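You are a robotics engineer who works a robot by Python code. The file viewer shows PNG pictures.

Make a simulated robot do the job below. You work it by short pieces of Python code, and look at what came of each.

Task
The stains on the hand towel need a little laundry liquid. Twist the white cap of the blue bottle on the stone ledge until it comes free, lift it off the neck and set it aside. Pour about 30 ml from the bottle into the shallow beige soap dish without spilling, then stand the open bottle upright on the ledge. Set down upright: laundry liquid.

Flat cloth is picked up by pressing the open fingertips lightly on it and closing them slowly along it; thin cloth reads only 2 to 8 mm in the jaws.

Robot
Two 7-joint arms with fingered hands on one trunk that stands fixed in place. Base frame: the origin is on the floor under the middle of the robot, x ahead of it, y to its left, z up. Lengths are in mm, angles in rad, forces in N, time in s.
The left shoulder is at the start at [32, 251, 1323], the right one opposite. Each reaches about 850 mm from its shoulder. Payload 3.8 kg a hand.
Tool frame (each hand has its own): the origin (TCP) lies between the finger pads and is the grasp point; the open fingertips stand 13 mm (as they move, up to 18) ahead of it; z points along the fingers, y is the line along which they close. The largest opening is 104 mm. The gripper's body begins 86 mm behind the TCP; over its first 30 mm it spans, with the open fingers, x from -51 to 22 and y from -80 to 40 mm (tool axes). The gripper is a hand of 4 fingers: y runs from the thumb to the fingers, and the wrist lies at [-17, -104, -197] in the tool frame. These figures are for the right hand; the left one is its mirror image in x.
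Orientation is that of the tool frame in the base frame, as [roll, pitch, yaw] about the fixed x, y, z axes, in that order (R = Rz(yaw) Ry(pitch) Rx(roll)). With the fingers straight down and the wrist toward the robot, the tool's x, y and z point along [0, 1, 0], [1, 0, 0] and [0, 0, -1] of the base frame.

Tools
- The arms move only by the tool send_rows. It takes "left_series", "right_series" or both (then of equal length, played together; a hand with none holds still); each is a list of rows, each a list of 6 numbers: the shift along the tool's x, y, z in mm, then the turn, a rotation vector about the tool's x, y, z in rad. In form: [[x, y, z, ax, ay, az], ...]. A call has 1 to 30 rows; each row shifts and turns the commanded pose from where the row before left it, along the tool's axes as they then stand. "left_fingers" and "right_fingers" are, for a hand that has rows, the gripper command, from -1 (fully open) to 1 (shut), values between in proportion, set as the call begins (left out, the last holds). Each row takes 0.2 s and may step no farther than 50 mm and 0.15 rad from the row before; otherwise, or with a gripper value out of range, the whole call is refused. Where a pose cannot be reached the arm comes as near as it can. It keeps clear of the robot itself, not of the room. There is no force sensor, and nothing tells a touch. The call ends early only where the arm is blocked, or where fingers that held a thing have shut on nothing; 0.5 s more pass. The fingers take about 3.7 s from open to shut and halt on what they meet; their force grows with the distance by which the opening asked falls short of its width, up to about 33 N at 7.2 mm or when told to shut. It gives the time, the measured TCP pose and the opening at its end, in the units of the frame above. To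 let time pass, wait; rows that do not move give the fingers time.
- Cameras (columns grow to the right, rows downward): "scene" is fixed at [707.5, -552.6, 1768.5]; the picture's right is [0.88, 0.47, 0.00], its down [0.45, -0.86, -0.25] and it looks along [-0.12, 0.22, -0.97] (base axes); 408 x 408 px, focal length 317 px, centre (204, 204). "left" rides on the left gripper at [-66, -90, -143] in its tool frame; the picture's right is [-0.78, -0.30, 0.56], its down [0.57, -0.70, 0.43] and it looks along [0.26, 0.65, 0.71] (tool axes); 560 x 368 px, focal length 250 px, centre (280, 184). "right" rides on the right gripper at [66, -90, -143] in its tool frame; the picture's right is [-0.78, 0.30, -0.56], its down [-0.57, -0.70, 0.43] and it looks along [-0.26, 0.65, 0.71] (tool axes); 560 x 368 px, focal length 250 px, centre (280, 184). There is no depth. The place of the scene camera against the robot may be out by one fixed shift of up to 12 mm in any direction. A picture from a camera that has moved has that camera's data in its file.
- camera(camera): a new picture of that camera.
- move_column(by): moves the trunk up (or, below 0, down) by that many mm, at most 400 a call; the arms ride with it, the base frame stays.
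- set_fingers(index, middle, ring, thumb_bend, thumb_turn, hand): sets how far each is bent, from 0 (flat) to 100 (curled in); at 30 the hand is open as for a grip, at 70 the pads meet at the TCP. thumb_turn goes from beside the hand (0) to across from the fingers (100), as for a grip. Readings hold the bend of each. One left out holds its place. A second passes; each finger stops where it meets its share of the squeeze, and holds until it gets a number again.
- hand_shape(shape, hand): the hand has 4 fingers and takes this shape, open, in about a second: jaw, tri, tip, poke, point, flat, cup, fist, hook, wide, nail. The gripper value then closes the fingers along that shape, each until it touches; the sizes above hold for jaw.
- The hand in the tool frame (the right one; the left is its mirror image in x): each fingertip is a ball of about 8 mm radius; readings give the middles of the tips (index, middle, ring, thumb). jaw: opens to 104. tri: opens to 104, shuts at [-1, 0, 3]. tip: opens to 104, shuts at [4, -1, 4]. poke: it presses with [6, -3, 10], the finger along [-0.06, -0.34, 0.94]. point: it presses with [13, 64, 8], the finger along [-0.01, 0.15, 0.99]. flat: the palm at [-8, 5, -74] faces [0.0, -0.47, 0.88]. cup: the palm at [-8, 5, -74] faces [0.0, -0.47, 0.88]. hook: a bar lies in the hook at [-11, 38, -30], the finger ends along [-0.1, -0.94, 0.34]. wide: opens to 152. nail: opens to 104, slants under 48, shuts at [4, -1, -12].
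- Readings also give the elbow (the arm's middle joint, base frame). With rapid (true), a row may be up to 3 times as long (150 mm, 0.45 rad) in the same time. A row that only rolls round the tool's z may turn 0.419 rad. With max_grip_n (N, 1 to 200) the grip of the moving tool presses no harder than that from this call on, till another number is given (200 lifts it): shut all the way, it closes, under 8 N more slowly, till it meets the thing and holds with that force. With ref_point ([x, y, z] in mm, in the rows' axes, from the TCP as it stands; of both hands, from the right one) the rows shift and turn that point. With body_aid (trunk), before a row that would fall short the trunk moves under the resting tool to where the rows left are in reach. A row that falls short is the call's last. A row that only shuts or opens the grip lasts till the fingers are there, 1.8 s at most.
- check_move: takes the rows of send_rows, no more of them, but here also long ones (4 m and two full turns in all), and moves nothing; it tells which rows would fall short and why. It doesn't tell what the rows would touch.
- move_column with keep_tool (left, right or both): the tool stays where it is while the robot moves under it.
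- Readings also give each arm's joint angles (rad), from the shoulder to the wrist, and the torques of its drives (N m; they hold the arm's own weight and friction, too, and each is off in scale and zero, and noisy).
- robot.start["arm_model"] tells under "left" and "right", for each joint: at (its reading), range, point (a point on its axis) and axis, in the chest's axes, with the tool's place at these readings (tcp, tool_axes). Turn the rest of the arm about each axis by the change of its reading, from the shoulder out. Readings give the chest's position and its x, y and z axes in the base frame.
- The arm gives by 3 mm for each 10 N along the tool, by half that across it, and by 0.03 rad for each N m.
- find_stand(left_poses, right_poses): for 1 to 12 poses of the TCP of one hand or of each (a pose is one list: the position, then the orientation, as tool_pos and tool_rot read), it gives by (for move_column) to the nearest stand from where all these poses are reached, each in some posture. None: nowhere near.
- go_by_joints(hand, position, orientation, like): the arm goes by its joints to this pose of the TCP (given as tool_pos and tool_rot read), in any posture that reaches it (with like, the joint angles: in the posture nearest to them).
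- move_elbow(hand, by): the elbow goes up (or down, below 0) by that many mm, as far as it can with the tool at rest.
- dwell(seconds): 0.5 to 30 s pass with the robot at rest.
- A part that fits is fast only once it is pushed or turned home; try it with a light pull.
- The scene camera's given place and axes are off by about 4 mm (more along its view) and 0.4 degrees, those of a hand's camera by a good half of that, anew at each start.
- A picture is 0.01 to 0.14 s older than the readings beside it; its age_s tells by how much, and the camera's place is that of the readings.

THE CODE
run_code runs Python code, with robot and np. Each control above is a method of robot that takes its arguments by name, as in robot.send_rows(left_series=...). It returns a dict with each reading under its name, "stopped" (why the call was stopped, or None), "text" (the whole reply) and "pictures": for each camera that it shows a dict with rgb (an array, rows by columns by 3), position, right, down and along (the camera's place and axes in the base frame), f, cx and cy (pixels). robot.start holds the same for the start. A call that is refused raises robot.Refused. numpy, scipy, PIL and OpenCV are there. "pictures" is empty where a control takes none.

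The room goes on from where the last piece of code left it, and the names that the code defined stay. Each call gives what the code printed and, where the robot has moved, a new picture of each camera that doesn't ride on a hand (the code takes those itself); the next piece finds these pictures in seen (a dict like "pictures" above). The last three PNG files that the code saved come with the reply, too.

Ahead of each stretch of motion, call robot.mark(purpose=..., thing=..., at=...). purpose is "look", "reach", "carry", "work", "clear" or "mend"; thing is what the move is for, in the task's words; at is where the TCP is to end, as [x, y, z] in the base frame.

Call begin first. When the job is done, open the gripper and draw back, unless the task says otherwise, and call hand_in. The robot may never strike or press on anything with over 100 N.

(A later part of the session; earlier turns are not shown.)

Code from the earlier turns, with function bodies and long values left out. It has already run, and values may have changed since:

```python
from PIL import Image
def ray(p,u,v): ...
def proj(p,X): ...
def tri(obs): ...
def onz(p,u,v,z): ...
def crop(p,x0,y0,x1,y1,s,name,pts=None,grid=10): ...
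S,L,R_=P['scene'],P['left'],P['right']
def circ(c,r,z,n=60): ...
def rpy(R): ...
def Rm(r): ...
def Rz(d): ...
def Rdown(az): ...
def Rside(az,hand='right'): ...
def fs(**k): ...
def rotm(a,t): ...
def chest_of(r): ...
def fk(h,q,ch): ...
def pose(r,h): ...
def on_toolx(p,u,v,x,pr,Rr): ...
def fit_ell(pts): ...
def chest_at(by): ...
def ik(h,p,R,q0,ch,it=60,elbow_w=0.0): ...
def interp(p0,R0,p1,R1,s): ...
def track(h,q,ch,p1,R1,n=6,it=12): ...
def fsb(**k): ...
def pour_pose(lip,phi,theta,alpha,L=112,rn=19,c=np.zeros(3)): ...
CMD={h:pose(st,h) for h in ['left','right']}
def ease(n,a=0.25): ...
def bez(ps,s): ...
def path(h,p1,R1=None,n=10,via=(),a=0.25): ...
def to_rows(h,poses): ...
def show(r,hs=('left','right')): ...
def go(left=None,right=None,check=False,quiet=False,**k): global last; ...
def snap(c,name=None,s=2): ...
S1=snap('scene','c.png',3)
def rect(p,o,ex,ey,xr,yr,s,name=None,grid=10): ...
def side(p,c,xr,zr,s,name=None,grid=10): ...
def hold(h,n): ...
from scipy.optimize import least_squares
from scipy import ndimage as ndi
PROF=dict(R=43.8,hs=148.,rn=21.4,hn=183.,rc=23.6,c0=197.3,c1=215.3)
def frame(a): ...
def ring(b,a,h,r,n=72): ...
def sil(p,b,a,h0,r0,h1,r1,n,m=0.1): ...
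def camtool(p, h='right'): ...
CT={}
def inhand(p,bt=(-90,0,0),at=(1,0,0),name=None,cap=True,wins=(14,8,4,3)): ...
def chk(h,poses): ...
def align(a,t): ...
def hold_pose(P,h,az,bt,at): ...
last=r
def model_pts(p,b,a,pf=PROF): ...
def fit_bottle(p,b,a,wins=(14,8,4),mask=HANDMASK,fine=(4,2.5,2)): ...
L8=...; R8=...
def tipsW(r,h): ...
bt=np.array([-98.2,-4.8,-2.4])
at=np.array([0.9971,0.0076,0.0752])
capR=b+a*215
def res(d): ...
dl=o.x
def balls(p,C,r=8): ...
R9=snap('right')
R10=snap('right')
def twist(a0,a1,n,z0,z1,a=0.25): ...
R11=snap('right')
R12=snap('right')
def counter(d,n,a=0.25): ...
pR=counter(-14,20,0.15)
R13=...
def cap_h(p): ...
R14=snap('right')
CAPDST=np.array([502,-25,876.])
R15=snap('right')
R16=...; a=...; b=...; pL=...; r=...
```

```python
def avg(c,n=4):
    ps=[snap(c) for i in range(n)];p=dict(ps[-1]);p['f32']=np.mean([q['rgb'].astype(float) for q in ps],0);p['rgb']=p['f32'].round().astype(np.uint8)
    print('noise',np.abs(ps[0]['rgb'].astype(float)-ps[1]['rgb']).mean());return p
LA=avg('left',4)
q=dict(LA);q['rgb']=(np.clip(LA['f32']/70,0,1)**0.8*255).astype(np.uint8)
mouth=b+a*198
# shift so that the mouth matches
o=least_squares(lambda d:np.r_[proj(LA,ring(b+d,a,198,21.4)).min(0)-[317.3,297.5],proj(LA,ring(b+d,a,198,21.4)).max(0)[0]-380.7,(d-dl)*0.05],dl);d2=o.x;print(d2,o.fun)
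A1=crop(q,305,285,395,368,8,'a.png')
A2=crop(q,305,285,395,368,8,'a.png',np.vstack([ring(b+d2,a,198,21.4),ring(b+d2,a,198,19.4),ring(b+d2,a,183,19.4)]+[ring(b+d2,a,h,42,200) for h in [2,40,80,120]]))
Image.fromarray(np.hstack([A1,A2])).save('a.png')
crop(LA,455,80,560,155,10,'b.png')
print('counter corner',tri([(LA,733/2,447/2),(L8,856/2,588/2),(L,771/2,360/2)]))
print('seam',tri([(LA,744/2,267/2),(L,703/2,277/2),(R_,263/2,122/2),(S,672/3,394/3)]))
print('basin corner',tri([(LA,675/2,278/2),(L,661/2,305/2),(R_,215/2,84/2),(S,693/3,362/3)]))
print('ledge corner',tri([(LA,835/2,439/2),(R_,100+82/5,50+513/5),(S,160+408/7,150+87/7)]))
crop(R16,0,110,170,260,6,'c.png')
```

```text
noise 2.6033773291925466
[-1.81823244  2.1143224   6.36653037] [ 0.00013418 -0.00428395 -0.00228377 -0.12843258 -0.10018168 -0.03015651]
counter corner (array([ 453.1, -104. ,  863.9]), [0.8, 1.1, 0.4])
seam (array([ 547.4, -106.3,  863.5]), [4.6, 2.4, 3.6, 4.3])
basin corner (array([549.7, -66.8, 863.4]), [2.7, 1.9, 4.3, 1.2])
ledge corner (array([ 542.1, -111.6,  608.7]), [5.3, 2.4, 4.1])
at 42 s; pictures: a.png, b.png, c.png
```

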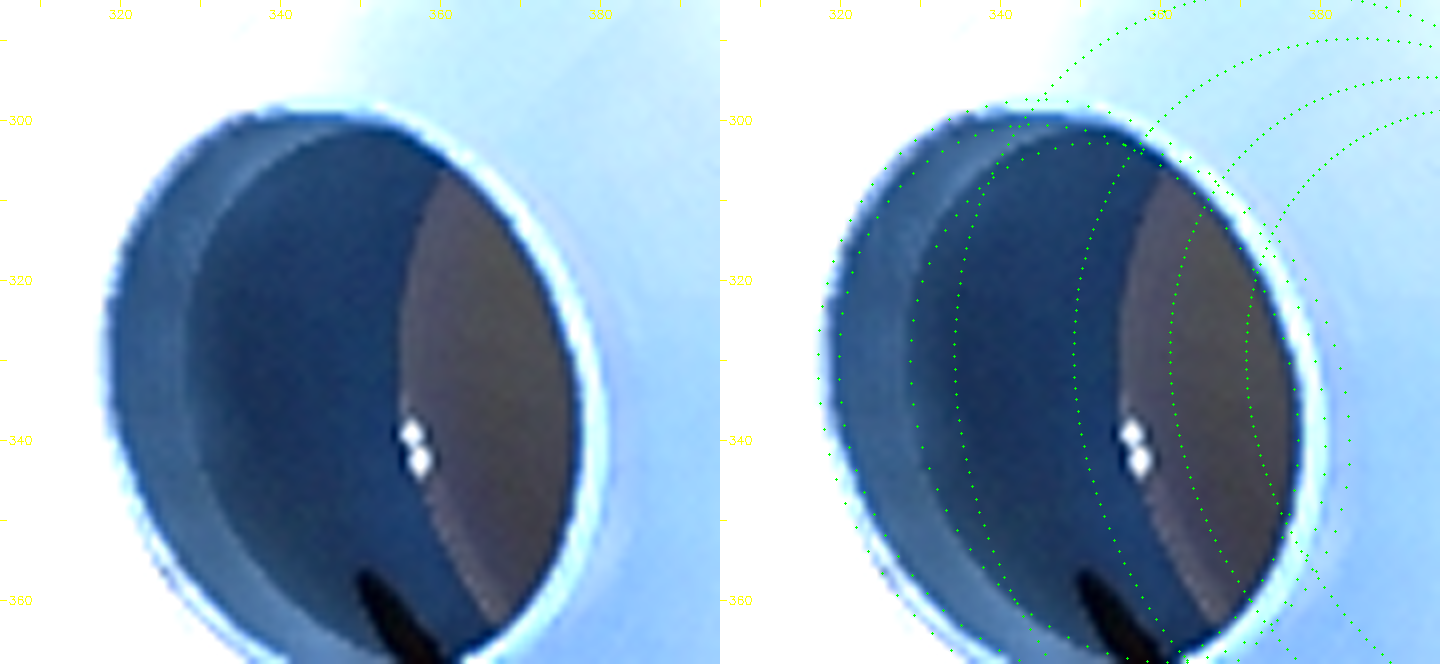

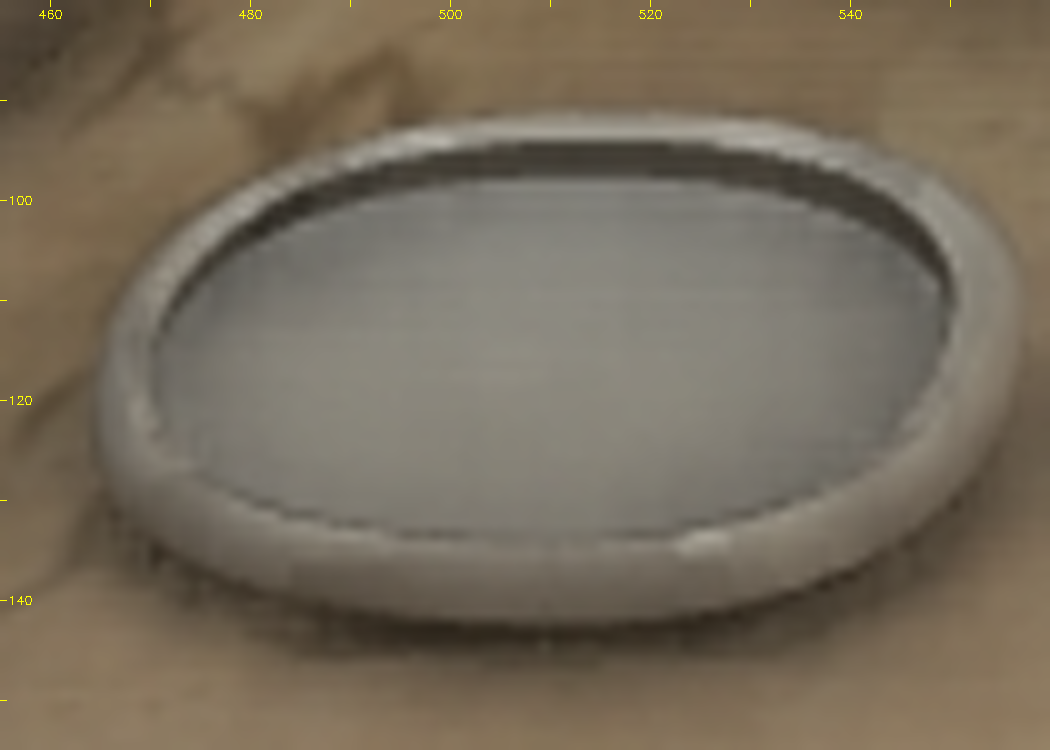

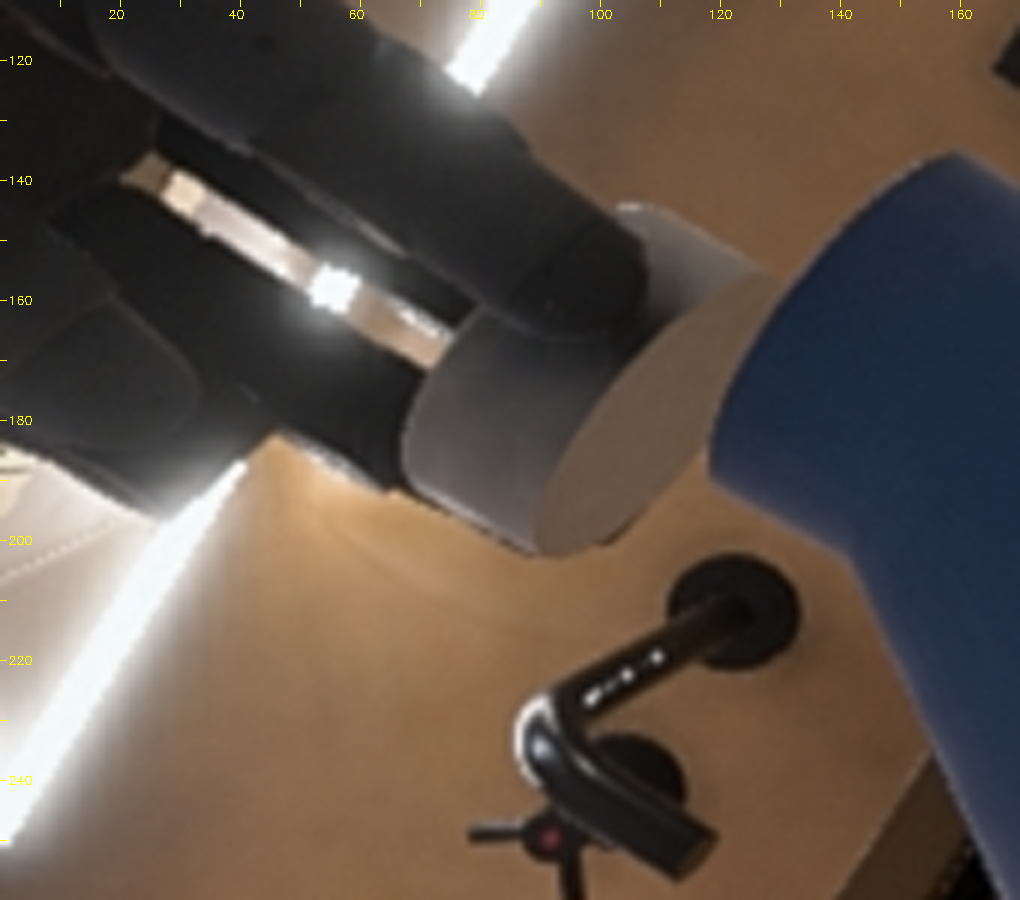

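```python
CAPDST=np.array([501,-40,876.])
robot.mark(purpose='carry',thing='white cap',at=CAPDST.tolist())
pL=path('left',CAPDST+[0,0,4],Rdown(18),n=8,via=[[501,-40,930]],a=0.35)
pL+= [(CAPDST+[0,0,1.8],Rdown(18)),(CAPDST,Rdown(18))]
print(chk('left',pL))
r=go(left=pL)
L17=snap('left','a.png');R17=snap('right');side(R17,CAPDST[:2],(-70,70),(830,930),8,'b.png')
```

```text
every row is in reach
t 44.9 stopped None chest [76.5, -0.4, 1074.2] [0.9797, 0.0001, -0.2006]
left [500.2 -39.6 878. ] err [-0.8  0.4  2. ] [-0.21  0.27  0.4 ] w 30.9 [56.0, 56.0, 100.0, 60.0, 100.0]
   q [2.03, 0.042, -1.787, 1.817, 1.213, -1.628, 2.101] tq [13.46, 1.57, 4.83, -0.96, -0.3, -0.24, 0.07] elb [407.4, 233.3, 1147.5]
   tips [[-9.0, 26.5, 3.9], [10.3, 25.2, 4.9], [29.8, -4.3, -63.1], [0.5, -28.0, 2.9]]
right [ 368.7 -114.6  785.4] err [-2.5 -0.2  0.3] [0.09 0.14 0.21] w 88.7 [43.0, 43.0, 43.0, 36.0, 98.0]
   q [-0.592, 0.143, -0.361, 2.218, 0.745, 0.325, 0.716] tq [-1.14, -2.43, -1.0, 8.83, -0.52, 1.36, 0.21] elb [-114.1, -286.5, 826.8]
   tips [[10.8, 42.8, 3.8], [-11.6, 42.7, 4.8], [-33.1, 41.9, 1.1], [0.2, -56.2, 2.2]]
ex [ 0.351 -0.936  0.   ] D 321.8 camz 839.5
at 45 s; pictures: scene, a.png, b.png
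```

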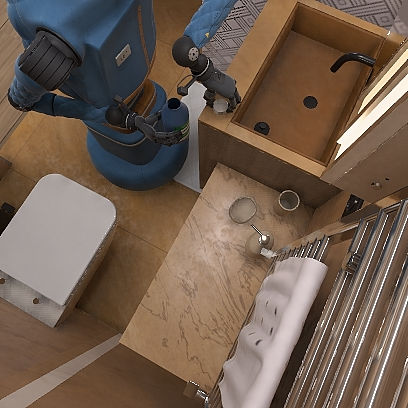

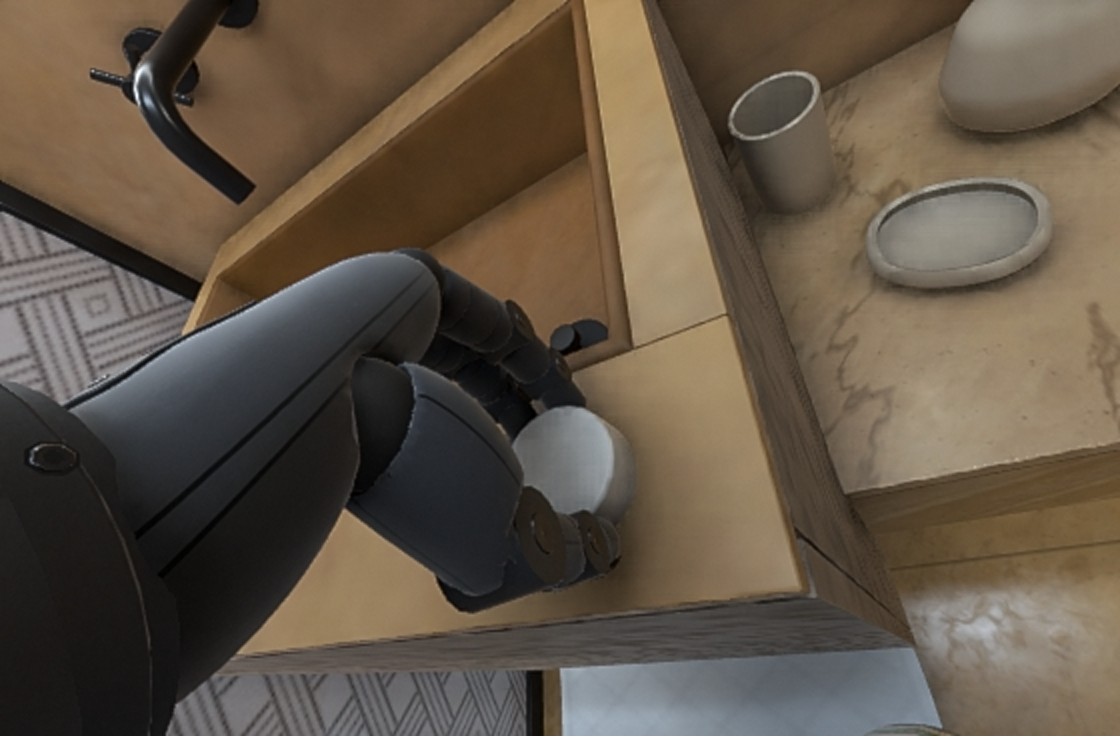

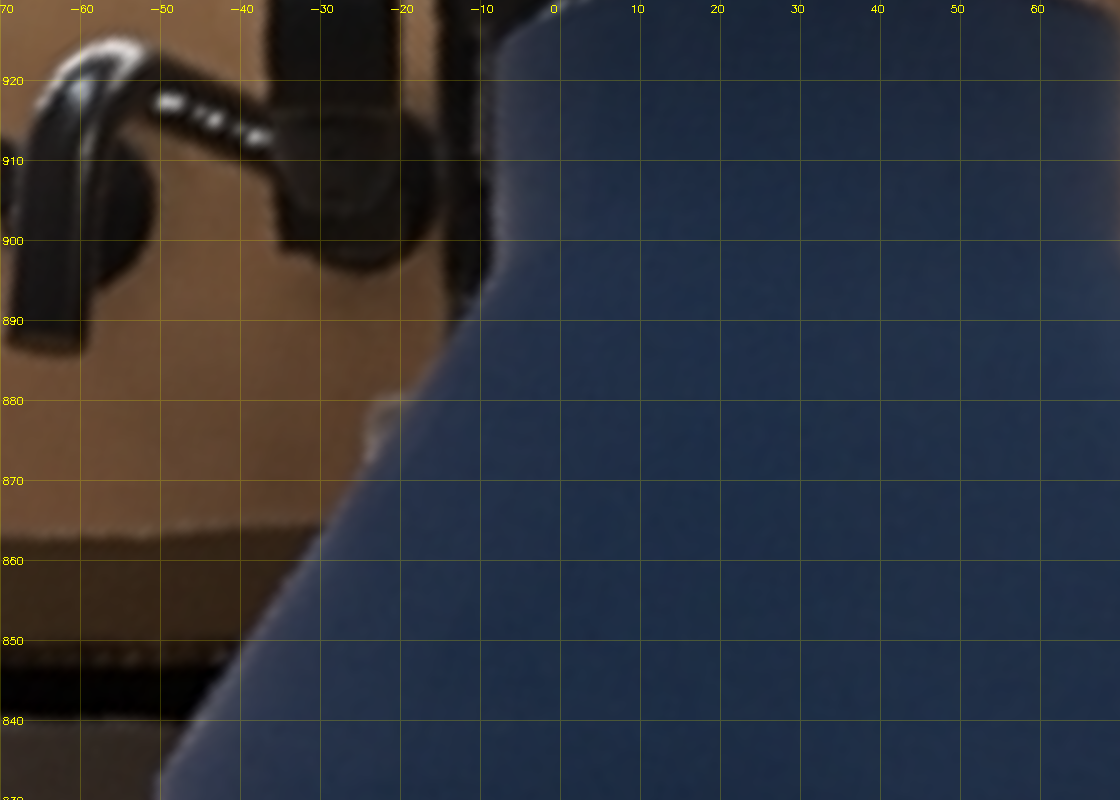

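```python
Image.fromarray(np.hstack([crop(LA,250,190,335,295,7,'a.png'),crop(L17,250,190,335,295,7,'a.png')])).save('a.png')
print('corner',tri([(L17,803/2,590/2),(LA,733/2,447/2),(L8,856/2,588/2),(L,771/2,360/2)]))
print('basin corner',tri([(L17,632/2,347/2),(LA,675/2,278/2),(L,661/2,305/2)]))
print('seam',tri([(L17,724/2,314/2),(LA,744/2,267/2),(L,703/2,277/2)]))
print(L17['position'],pose(last,'left')[0])
L17=avg('left',4)
DC=np.array([713,-241.]);u70=np.array([np.cos(np.radians(70)),np.sin(np.radians(70)),0]);v70=np.array([-u70[1],u70[0],0])
ims=[rect(p,np.r_[DC,630],-v70,u70,(-70,70),(-70,70),4) for p in [L,LA,L17,R_,S,S1]]
Image.fromarray(np.vstack([np.hstack(ims[:3]),np.hstack(ims[3:])])).save('b.png')
crop(R8,365,100,415,145,16,'c.png')
```

```text
corner (array([ 453. , -104.1,  863.8]), [0.3, 0.9, 1.0, 0.4])
basin corner (array([547.7, -65.4, 865.4]), [0.8, 0.3, 0.9])
seam (array([ 543.5, -103.8,  869.1]), [0.4, 0.4, 0.2])
[ 435.3 -130.1 1021.5] [500.2 -39.6 878. ]
noise 1.558986801242236
at 45 s; pictures: a.png, b.png, c.png
```

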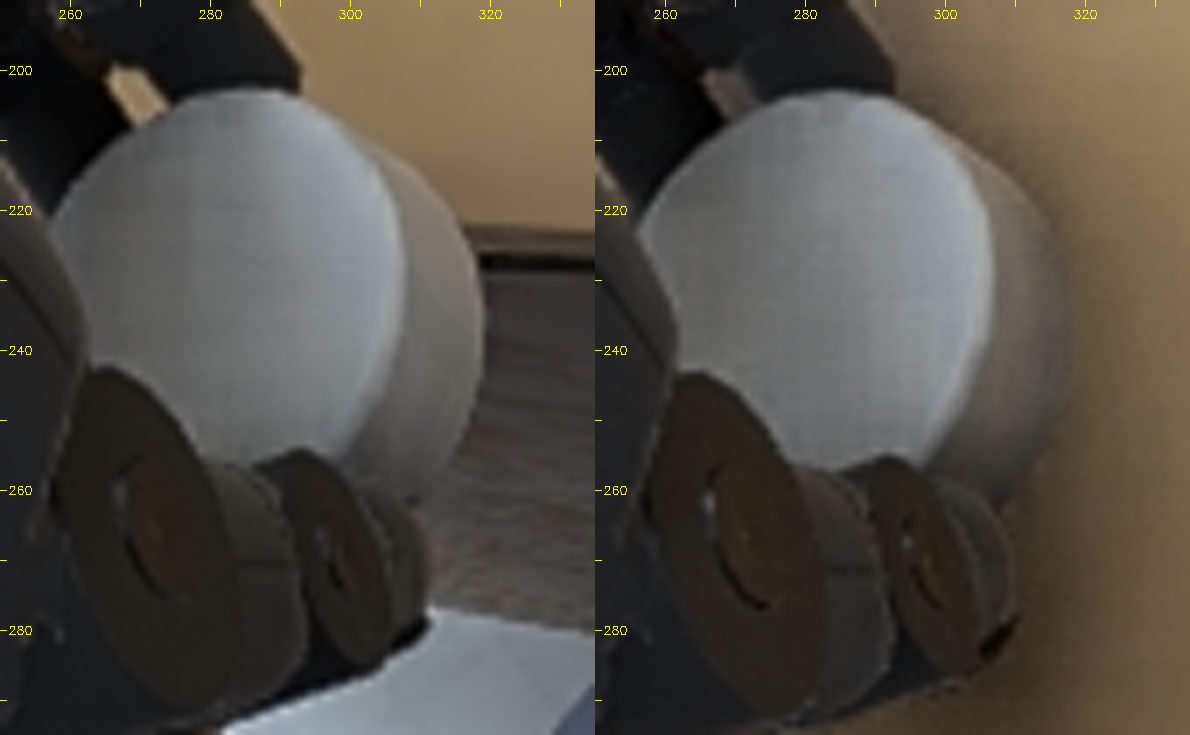

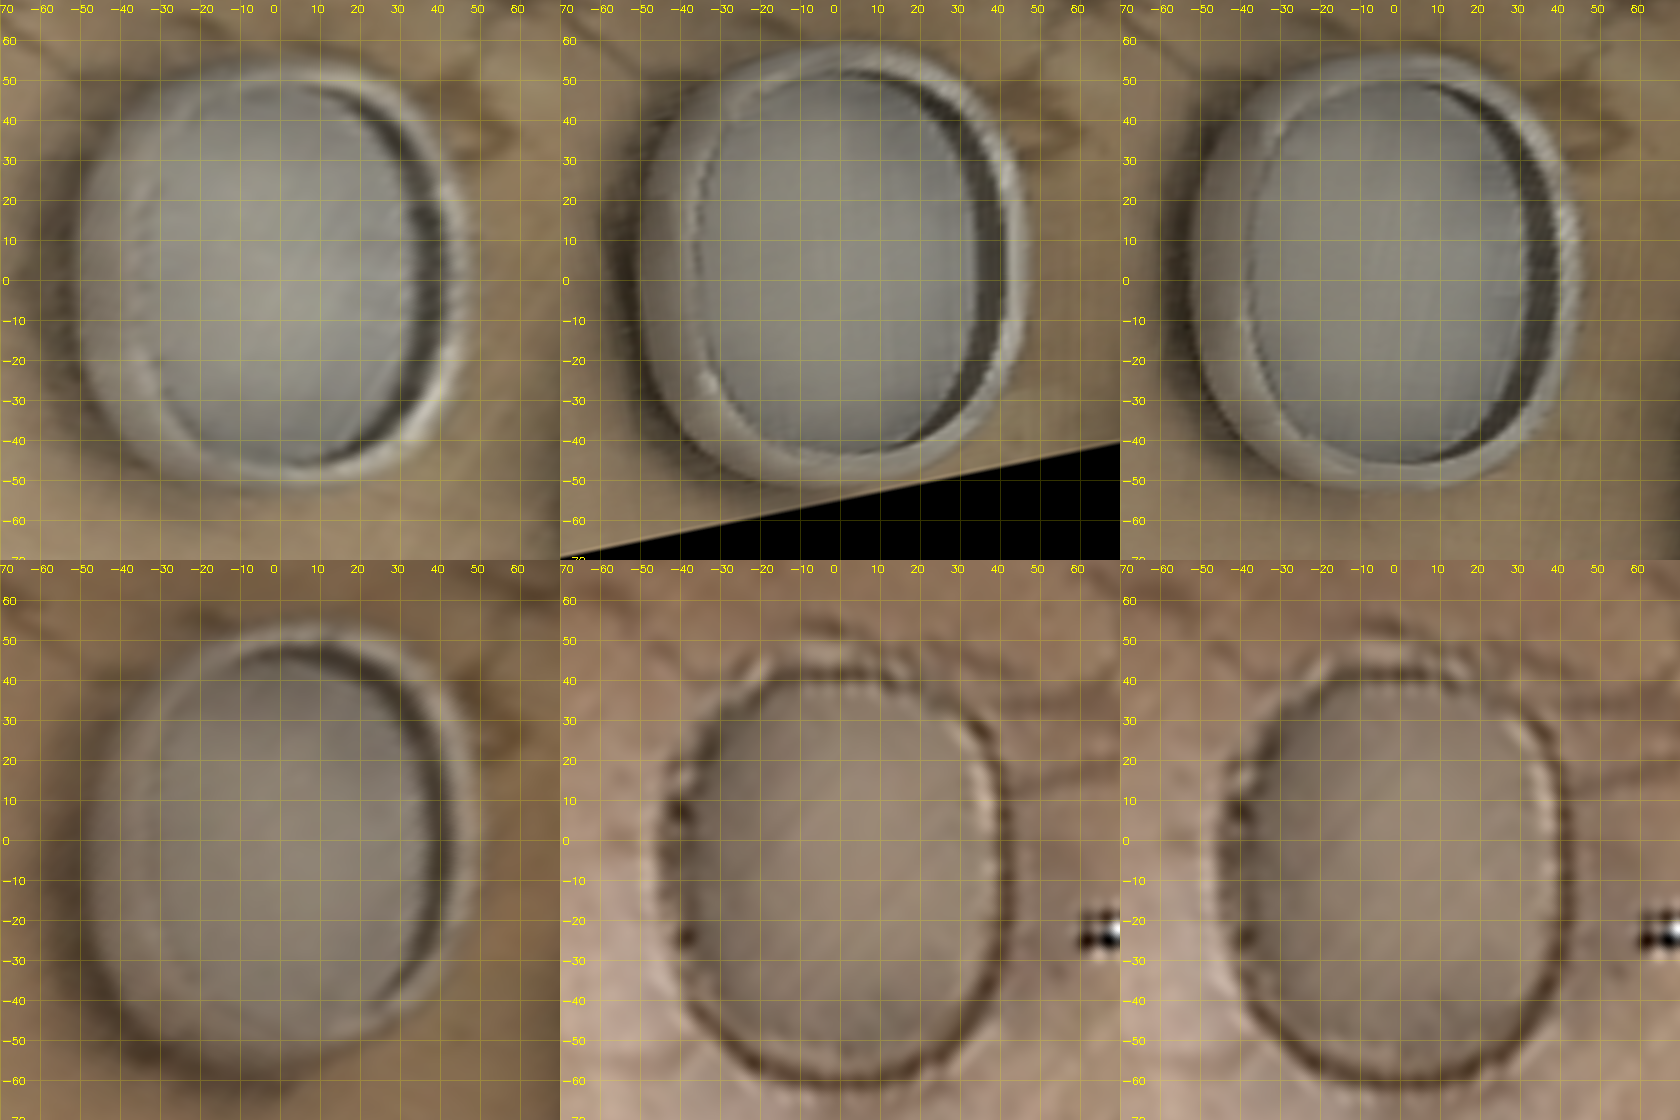

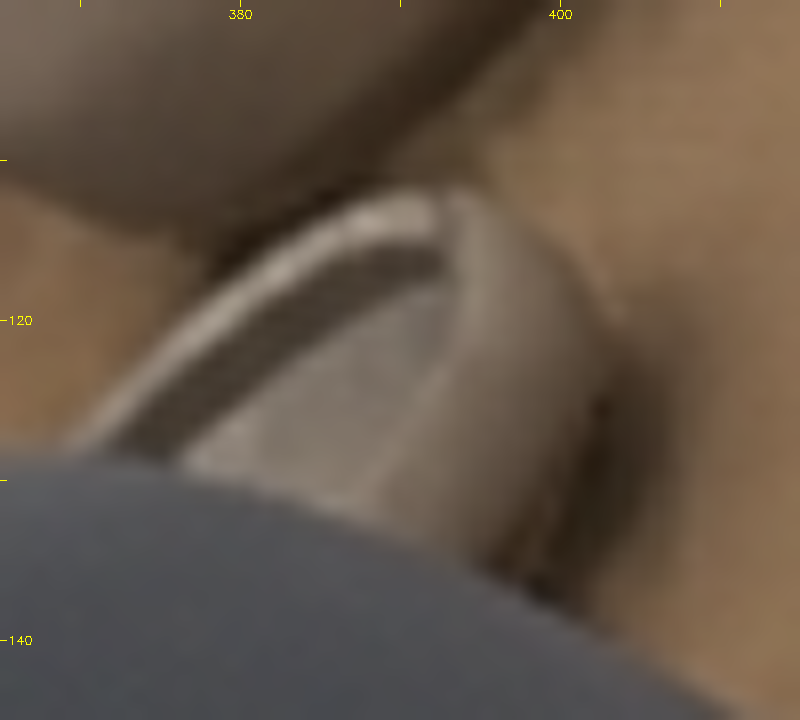

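```python
hh=np.arange(3,198,0.25)+0.125
def vol(th,wall=2.0,head=0.):
    ri=np.interp(hh,[0,5,148,183,198],[40,43.8,43.8,21.4,21.4])-wall;t=np.radians(th);rl=21.4-wall
    d=np.clip((rl*np.sin(t)-(198-hh)*np.cos(t)-head)/np.sin(t)/ri,-1,1)
    return ((ri**2*(np.arccos(d)-d*np.sqrt(1-d*d))).sum()*0.25)/1000
print([(t,round(vol(t))) for t in [70,75,78,80,81,82,83,84,85,86,87,88,90]], vol(85,head=1)-vol(85))
def dirv(phi): return np.array([np.cos(np.radians(phi)),np.sin(np.radians(phi)),0])
def ppose(lip,phi,theta,alpha,bt,at):
    R0=Rside(phi-90+alpha)@align(at,[1,0,0]);f=dirv(phi);lt=bt+at*198+20.4*(R0.T@f)
    R=rotm(np.cross([0,0,1],f),np.radians(theta))@R0
    return np.array(lip,float)-R@lt,R
def sup(c,A,Bb,z,n=2.4,N=80):
    t=np.linspace(0,2*np.pi,N,endpoint=False);x=A*np.sign(np.cos(t))*np.abs(np.cos(t))**(2/n);y=Bb*np.sign(np.sin(t))*np.abs(np.sin(t))**(2/n)
    return np.r_[c[:2],z]+x[:,None]*u70+y[:,None]*v70
def vcam(h,p,R):
    Rc=R@CT[h][1];return dict(position=p+R@CT[h][0],right=Rc[:,0],down=Rc[:,1],along=Rc[:,2],f=249.5,cx=280,cy=184)
CT['right']=(np.array([64.8,-88.6,-144.2]),CT['right'][1])
b,a,bt,at=inhand(R17,bt,at)
ims=[];ch=chest_of(last)
for phi,al in [(60,15),(60,25),(60,35),(50,25),(70,25),(15,165)]:
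    lip=np.r_[DC,684]-dirv(phi)*8
    p,R=ppose(lip,phi,85,al,bt,at);c=vcam('right',p,R);c['rgb']=R16['rgb']
    ims.append(crop(c,0,60,330,368,2,'a.png',np.vstack([sup(DC,48,38.5,632),sup(DC,47,37,624),np.r_[lip[:2],0]+np.outer(np.arange(624,684,3),[0,0,1])]),grid=0))
    q,ep,er,pts=track('right',np.array(last['right_joint angles']),ch,p,R,12)
    print(phi,al,'tcp',p.round(),'cam',c['position'].round(),'thumb',(p+R@[0,-55,2]).round(),(p+R@[0,-48,-20]).round(),'tips',(p+R@[11,43,4]).round(),'flange',(p+R@[-17,-55,-130]).round(),'wrist',pts[5].round(),'elb',pts[3].round(),q.round(2),round(ep))
Image.fromarray(np.vstack([np.hstack(ims[:3]),np.hstack(ims[3:])])).save('a.png')
```

```text
[(70, 693), (75, 584), (78, 505), (80, 451), (81, 423), (82, 396), (83, 369), (84, 341), (85, 315), (86, 288), (87, 262), (88, 236), (90, 187)] 13.859527637356337
base [ 366.7 -108.5  687.7] axis [0.0196 0.0079 0.9998] | tool: base [-98.   -4.8  -4.9] axis [0.9956 0.0125 0.0926] at x=0 [ 0.  -3.6  4.2] 91 0.53
60 15 tcp [ 655. -334.  700.] cam [ 537. -204.  657.] thumb [ 647. -325.  647.] [ 629. -318.  659.] tips [ 672. -334.  742.] flange [ 522. -290.  678.] wrist [ 454. -255.  647.] elb [ 180. -215.  761.] [ 0.38 -0.13  0.24  1.12  0.25  0.75 -0.33] 0
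60 25 tcp [ 656. -335.  701.] cam [ 532. -204.  687.] thumb [ 640. -321.  650.] [ 623. -315.  665.] tips [ 678. -338.  739.] flange [ 521. -291.  702.] wrist [ 448. -255.  685.] elb [ 169. -183.  763.] [ 0.35 -0.24  0.35  1.33  0.16  0.43 -0.32] 0
60 35 tcp [ 657. -335.  701.] cam [ 531. -206.  718.] thumb [ 633. -317.  655.] [ 619. -313.  673.] tips [ 685. -341.  735.] flange [ 523. -295.  727.] wrist [ 448. -259.  724.] elb [ 174. -151.  774.] [ 0.38 -0.35  0.48  1.49 -0.15  0.12 -0.11] 0
50 25 tcp [ 641. -324.  701.] cam [ 541. -173.  687.] thumb [ 627. -307.  650.] [ 612. -298.  665.] tips [ 662. -330.  739.] flange [ 515. -257.  702.] wrist [ 450. -209.  685.] elb [ 159. -209.  757.] [ 0.31 -0.13  0.05  1.32  0.91  0.71 -0.95] 0
70 25 tcp [ 673. -343.  701.] cam [ 528. -236.  687.] thumb [ 655. -332.  650.] [ 638. -330.  665.] tips [ 696. -342.  739.] flange [ 532. -324.  702.] wrist [ 455. -301.  685.] elb [ 170. -244.  757.] [ 0.35 -0.04  0.22  1.29  0.15  0.37 -0.1 ] 0
15 165 tcp [ 609. -274.  693.] cam [ 678. -381.  822.] thumb [ 600. -260.  746.] [ 604. -282.  744.] tips [ 626. -278.  652.] flange [ 601. -389.  776.] wrist [ 603. -442.  840.] elb [ 315. -363.  864.] [ 0.92  0.36  0.    0.83  0.93 -1.75  1.18] 0
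at 45 s; pictures: a.png
```

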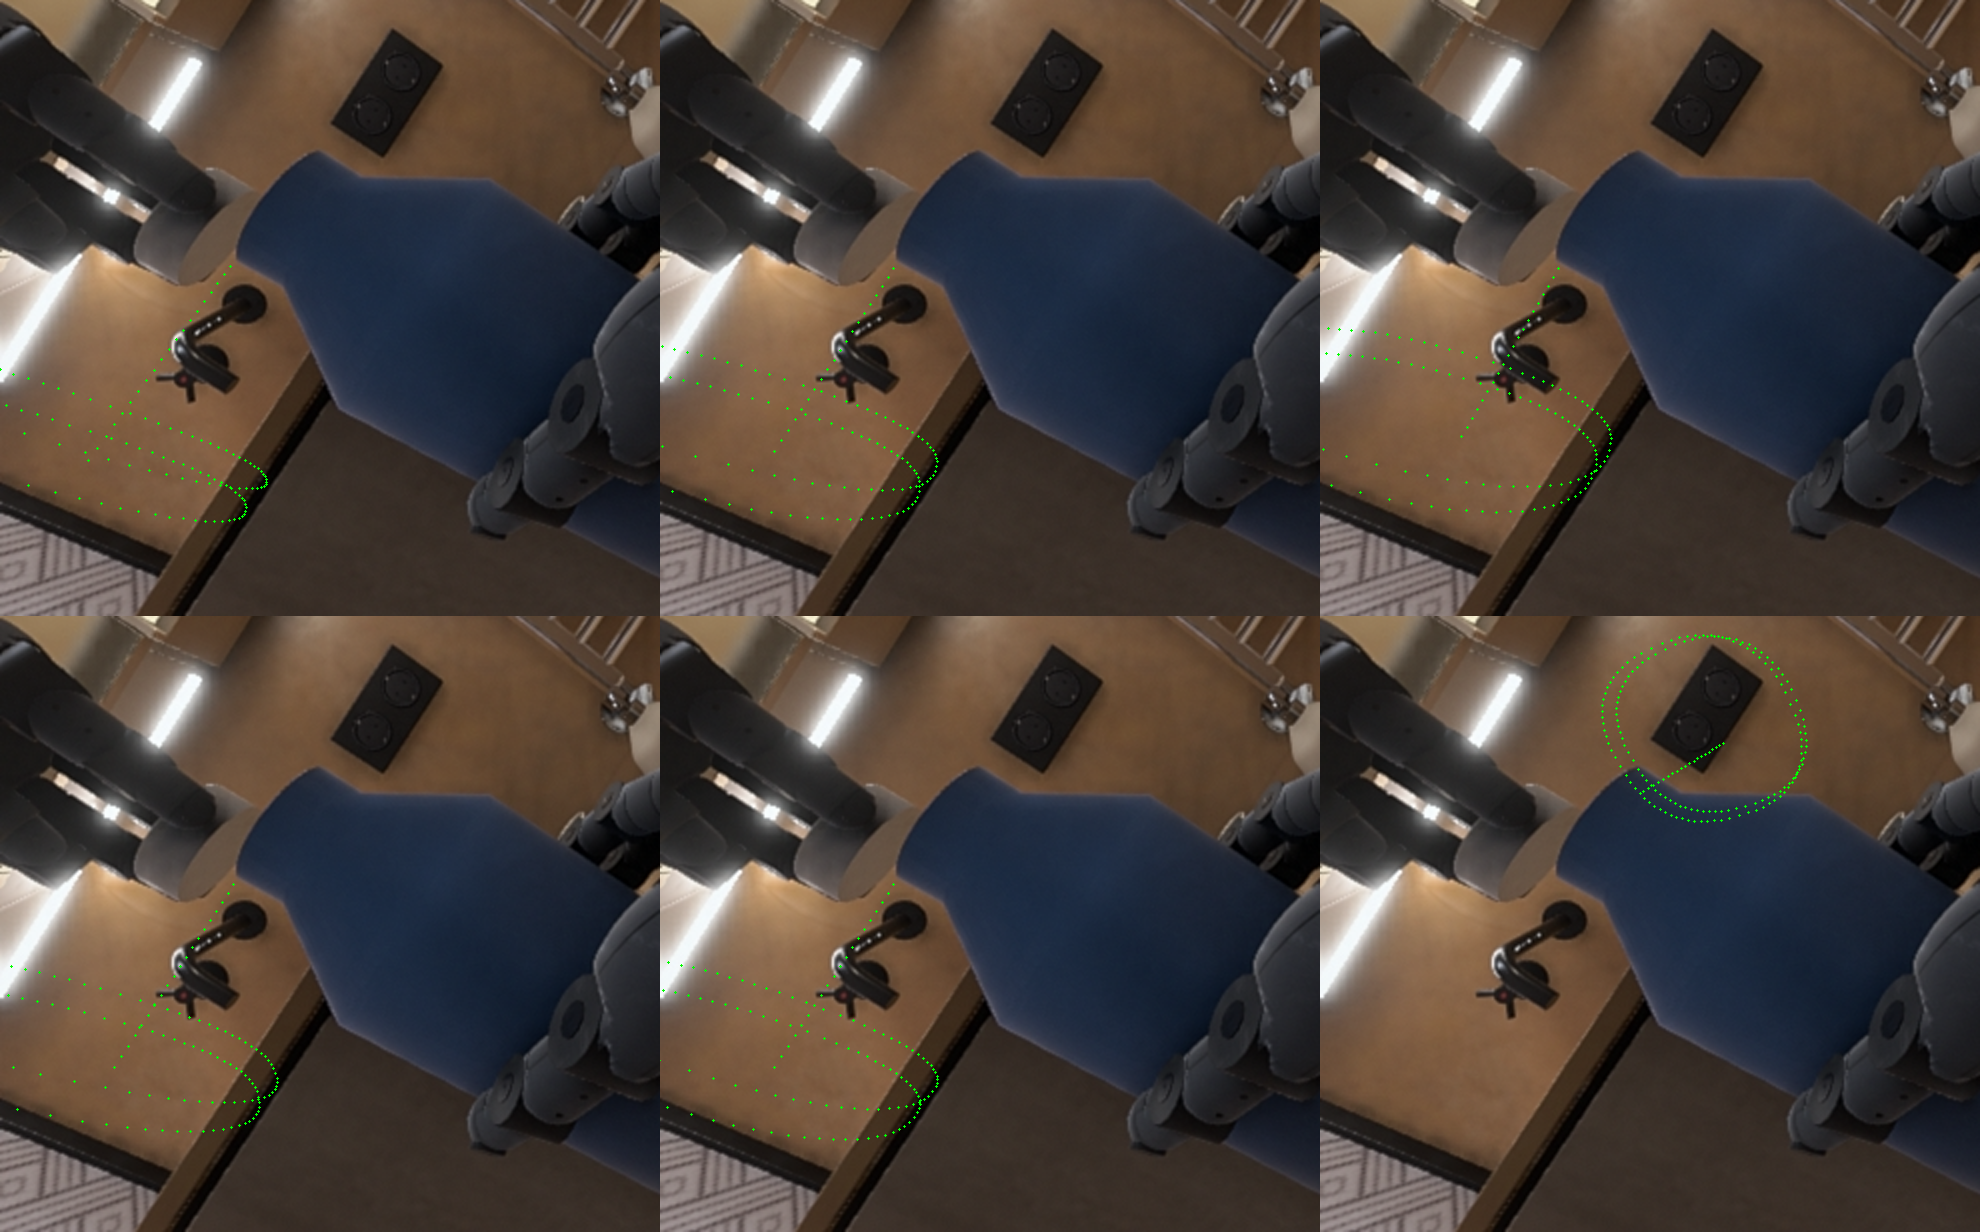

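```python
robot.mark(purpose='clear',thing='white cap',at=[499,-42,926])
r=go(left=hold('left',1),left_fingers=-0.4,quiet=True);print(r['left_grip_width'],r['left_fingertips'])
if r['left_grip_width']>60:
    r=go(left=path('left',[499,-42,926],n=4,a=0.4))
L18=avg('left',4);crop(L18,0,0,560,368,2,'a.png',grid=0)
R18=snap('right');b,a,bt,at=inhand(R18,bt,at)
PHI,AL=60,25
def lip_at(z,back=8): return np.r_[DC,z]-dirv(PHI)*back
pE,RE=ppose(lip_at(722),PHI,72,AL,bt,at)
p0,R0=CMD['right'];n=28
pos=[x[0] for x in path('right',pE,n=n,via=[[385,-290,785],[560,-350,775]],a=0.3)]
Rup=Rside(PHI-90+AL)@align(at,[1,0,0]);ax=np.cross([0,0,1],dirv(PHI))
tt=np.linspace(0,1,n+1)[1:];sm=lambda x:(lambda y:y*y*(3-2*y))(np.clip(x,0,1))
pR=[(p,rotm(ax,np.radians(72*sm((t-0.36)/0.64)))@interp(p0,R0,p0,Rup,sm((t-0.1)/0.8))[1]) for p,t in zip(pos,tt)]
def boxd(X,lo,hi): return np.linalg.norm(np.maximum(np.maximum(np.array(lo)-X,X-np.array(hi)),0),axis=-1)
def clear(p,R):
    bb=p+R@bt;aa=R@at
    X=np.vstack([ring(bb,aa,h,rr,24) for h,rr in [(0,43),(50,44),(100,44),(148,44),(198,21.4)]]);rad=np.zeros(len(X))
    H=np.array([[0,-55,2,9],[0,-48,-20,11],[0,-39,-48,14],[11,43,4,9],[-33,42,1,9],[-11,60,-35,10],[-17,-55,-130,42],[-17,-104,-197,42],[66,-90,-148,28]],float)
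    X=np.vstack([X,H[:,:3]@R.T+p]);rad=np.r_[rad,H[:,3]]
    return np.round([(boxd(X,[453,-108,0],[960,600,864])-rad).min(),(boxd(X,[541,-850,0],[960,-108,612])-rad).min(),(boxd(X,[667,-295,0],[760,-187,633])-rad).min(),(boxd(X,[748,-390,0],[850,-285,778])-rad).min()])
q=np.array(last['right_joint angles'])
for p,R in pR[1::2]:
    q,ep,er,pts=ik('right',p,R,q,ch,20);print(p.round(),round(np.degrees(np.arccos((R@at)[2]))),clear(p,R),q.round(2),pts[5].round(),pts[3].round())
r=go(right=pR,check=True)
```

```text
76.5 [[-10.7, 45.3, 4.0], [11.3, 55.4, 2.6], [30.7, -7.4, -53.9], [-0.4, -45.9, 3.2]]
t 47.9 stopped None chest [78.2, 0.1, 1073.8] [0.9796, 0.0001, -0.2012]
left [500.  -40.5 924.7] err [ 1.   1.5 -1.3] [-0.01  0.03 -0.05] w 72.6 [42.0, 42.0, 95.0, 43.0, 99.0]
   q [2.094, 0.058, -1.703, 1.81, 1.285, -1.682, 2.039] tq [15.61, 1.41, 6.86, -0.95, -0.57, -0.55, 0.17] elb [403.5, 241.7, 1170.6]
   tips [[-10.8, 44.2, 5.6], [10.6, 43.5, 3.6], [30.7, -7.4, -53.9], [0.1, -45.8, 2.9]]
right [ 368.9 -114.6  785.4] err [-2.3 -0.2  0.3] [0.16 0.2  0.22] w 88.7 [43.0, 43.0, 43.0, 36.0, 98.0]
   q [-0.592, 0.143, -0.361, 2.218, 0.745, 0.325, 0.716] tq [-1.59, -2.39, -1.13, 8.96, -0.54, 1.39, 0.2] elb [-119.0, -286.8, 822.7]
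   tips [[10.8, 42.8, 3.8], [-11.6, 42.7, 4.8], [-33.1, 41.9, 1.1], [-0.4, -56.4, 3.0]]
noise 1.9053442028985508
base [ 367.  -108.3  687.6] axis [0.0199 0.0077 0.9998] | tool: base [-98.1  -4.8  -4.7] axis [0.9956 0.0127 0.0926] at x=0 [ 0.  -3.6  4.4] 94 0.52
[ 372. -119.  785.] 1 [ 36. 147. 267. 362.] [-0.58  0.15 -0.34  2.21  0.76  0.32  0.73] [ 159. -180.  753.] [-110. -289.  824.]
[ 374. -134.  785.] 1 [ 37. 146. 263. 355.] [-0.58  0.18 -0.31  2.22  0.77  0.32  0.75] [ 161. -193.  753.] [-110. -298.  825.]
[ 379. -159.  785.] 1 [ 42. 141. 254. 343.] [-0.59  0.19 -0.26  2.22  0.8   0.33  0.77] [ 164. -209.  752.] [-111. -301.  827.]
[ 390. -192.  784.] 1 [ 56. 130. 240. 326.] [-0.58  0.16 -0.18  2.22  0.84  0.32  0.78] [ 172. -227.  751.] [-109. -297.  824.]
[ 411. -229.  782.] 1 [ 78. 113. 219. 298.] [-0.54  0.1  -0.08  2.19  0.88  0.29  0.76] [ 190. -244.  749.] [ -99. -280.  814.]
[ 437. -261.  779.] 3 [100.  91. 193. 266.] [-0.45 -0.03  0.03  2.16  0.9   0.19  0.68] [ 216. -254.  750.] [ -79. -242.  798.]
[ 470. -288.  775.] 9 [119.  70. 165. 231.] [-0.33 -0.2   0.16  2.12  0.87  0.07  0.51] [ 249. -258.  753.] [ -40. -190.  783.]
[ 506. -309.  768.] 19 [140.  51. 140. 190.] [-0.17 -0.33  0.27  2.05  0.76  0.02  0.34] [ 289. -258.  753.] [  10. -152.  774.]
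[ 544. -324.  760.] 30 [106.  38. 119. 146.] [-0.02 -0.37  0.33  1.92  0.65  0.08  0.17] [ 332. -256.  746.] [  56. -141.  769.]
[ 583. -334.  748.] 42 [ 82.  31.  95. 103.] [ 0.12 -0.34  0.34  1.76  0.59  0.21 -0.  ] [ 375. -253.  730.] [  96. -152.  763.]
[ 615. -338.  736.] 53 [72. 27. 74. 69.] [ 0.21 -0.27  0.31  1.58  0.55  0.35 -0.15] [ 411. -251.  713.] [ 126. -171.  759.]
[ 638. -337.  725.] 63 [67. 26. 52. 45.] [ 0.28 -0.22  0.27  1.45  0.53  0.44 -0.26] [ 434. -251.  699.] [ 148. -188.  758.]
[ 651. -336.  718.] 70 [65. 27. 39. 32.] [ 0.32 -0.19  0.25  1.38  0.52  0.46 -0.35] [ 446. -252.  694.] [ 159. -197.  759.]
[ 655. -336.  715.] 72 [65. 27. 35. 28.] [ 0.33 -0.17  0.24  1.36  0.53  0.47 -0.39] [ 450. -252.  693.] [ 163. -201.  759.]
right_series 28 21.1 0.115
every row is in reach
right fingertips at the last pose, as now bent (base frame): [[672.0, -345.0, 754.0], [664.0, -364.0, 747.0], [652.0, -382.0, 740.0], [643.0, -310.0, 665.0]]
at 48 s; pictures: scene, a.png
```

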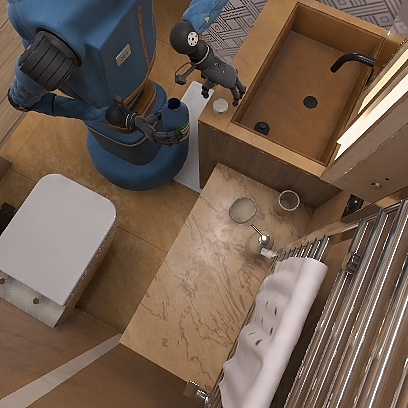

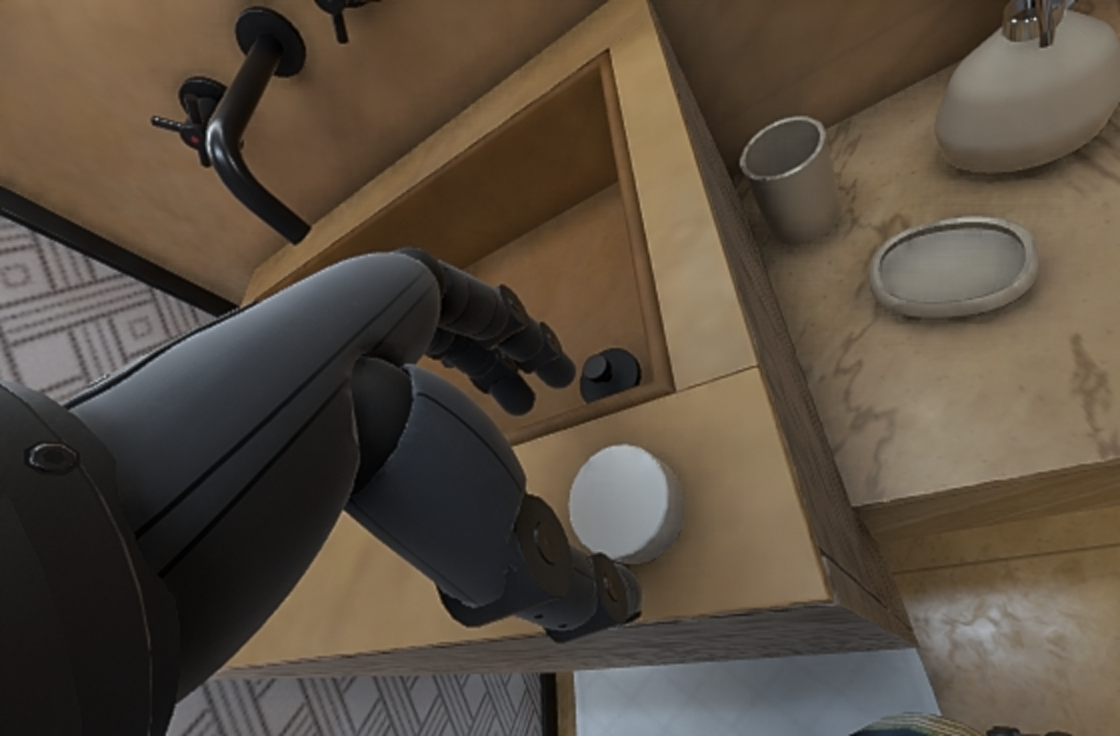

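```python
robot.mark(purpose='carry',thing='blue bottle to the soap dish',at=pE.round().tolist())
r=go(right=pR)
R19=avg('right',3);L19=avg('left',3);S19=snap('scene')
b,a,bt2,at2=inhand(R19,bt,at,name='a.png',cap=False);print('tilt',np.degrees(np.arccos(a[2])))
crop(L19,400,40,560,240,5,'b.png',sup(DC,48,38.5,632));crop(S19,150,170,290,290,7,'c.png')
```

```text
t 54.4 stopped None chest [80.1, -1.3, 1072.0] [0.9792, 0.0002, -0.2028]
left [499.9 -41.  924.4] err [ 0.9  1.  -1.6] [-0.01  0.03 -0.05] w 72.6 [42.0, 42.0, 95.0, 43.0, 99.0]
   q [2.11, 0.054, -1.716, 1.813, 1.297, -1.67, 2.046] tq [15.7, 1.69, 6.51, -1.22, -0.58, -0.47, 0.15] elb [402.2, 237.5, 1171.6]
   tips [[-10.8, 44.2, 5.6], [10.6, 43.5, 3.6], [30.7, -7.4, -53.9], [0.1, -45.8, 2.9]]
right [ 654.4 -334.5  714.6] err [-1.1  1.3 -0.8] [0.25 0.21 0.21] w 88.0 [43.0, 43.0, 43.0, 35.0, 98.0]
   q [0.316, 0.211, -0.274, 1.395, 1.368, 0.806, -0.822] tq [10.74, 1.05, 2.53, 8.48, -1.38, 0.86, 0.09] elb [158.2, -308.4, 756.5]
   tips [[11.3, 41.8, 4.2], [-11.1, 41.6, 4.1], [-33.1, 41.9, 1.1], [-0.2, -56.4, 1.3]]
noise 4.312841291407867
noise 1.2367413949275363
base [ 614.  -414.4  675.6] axis [0.4554 0.8273 0.3289] | tool: base [-97.7  -6.   -2.2] axis [0.9974 0.0233 0.0688] at x=0 [ 0.  -3.8  4.5] 92 0.29
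tilt 70.79670224128223
at 54 s; pictures: scene, a.png, b.png, c.png
```

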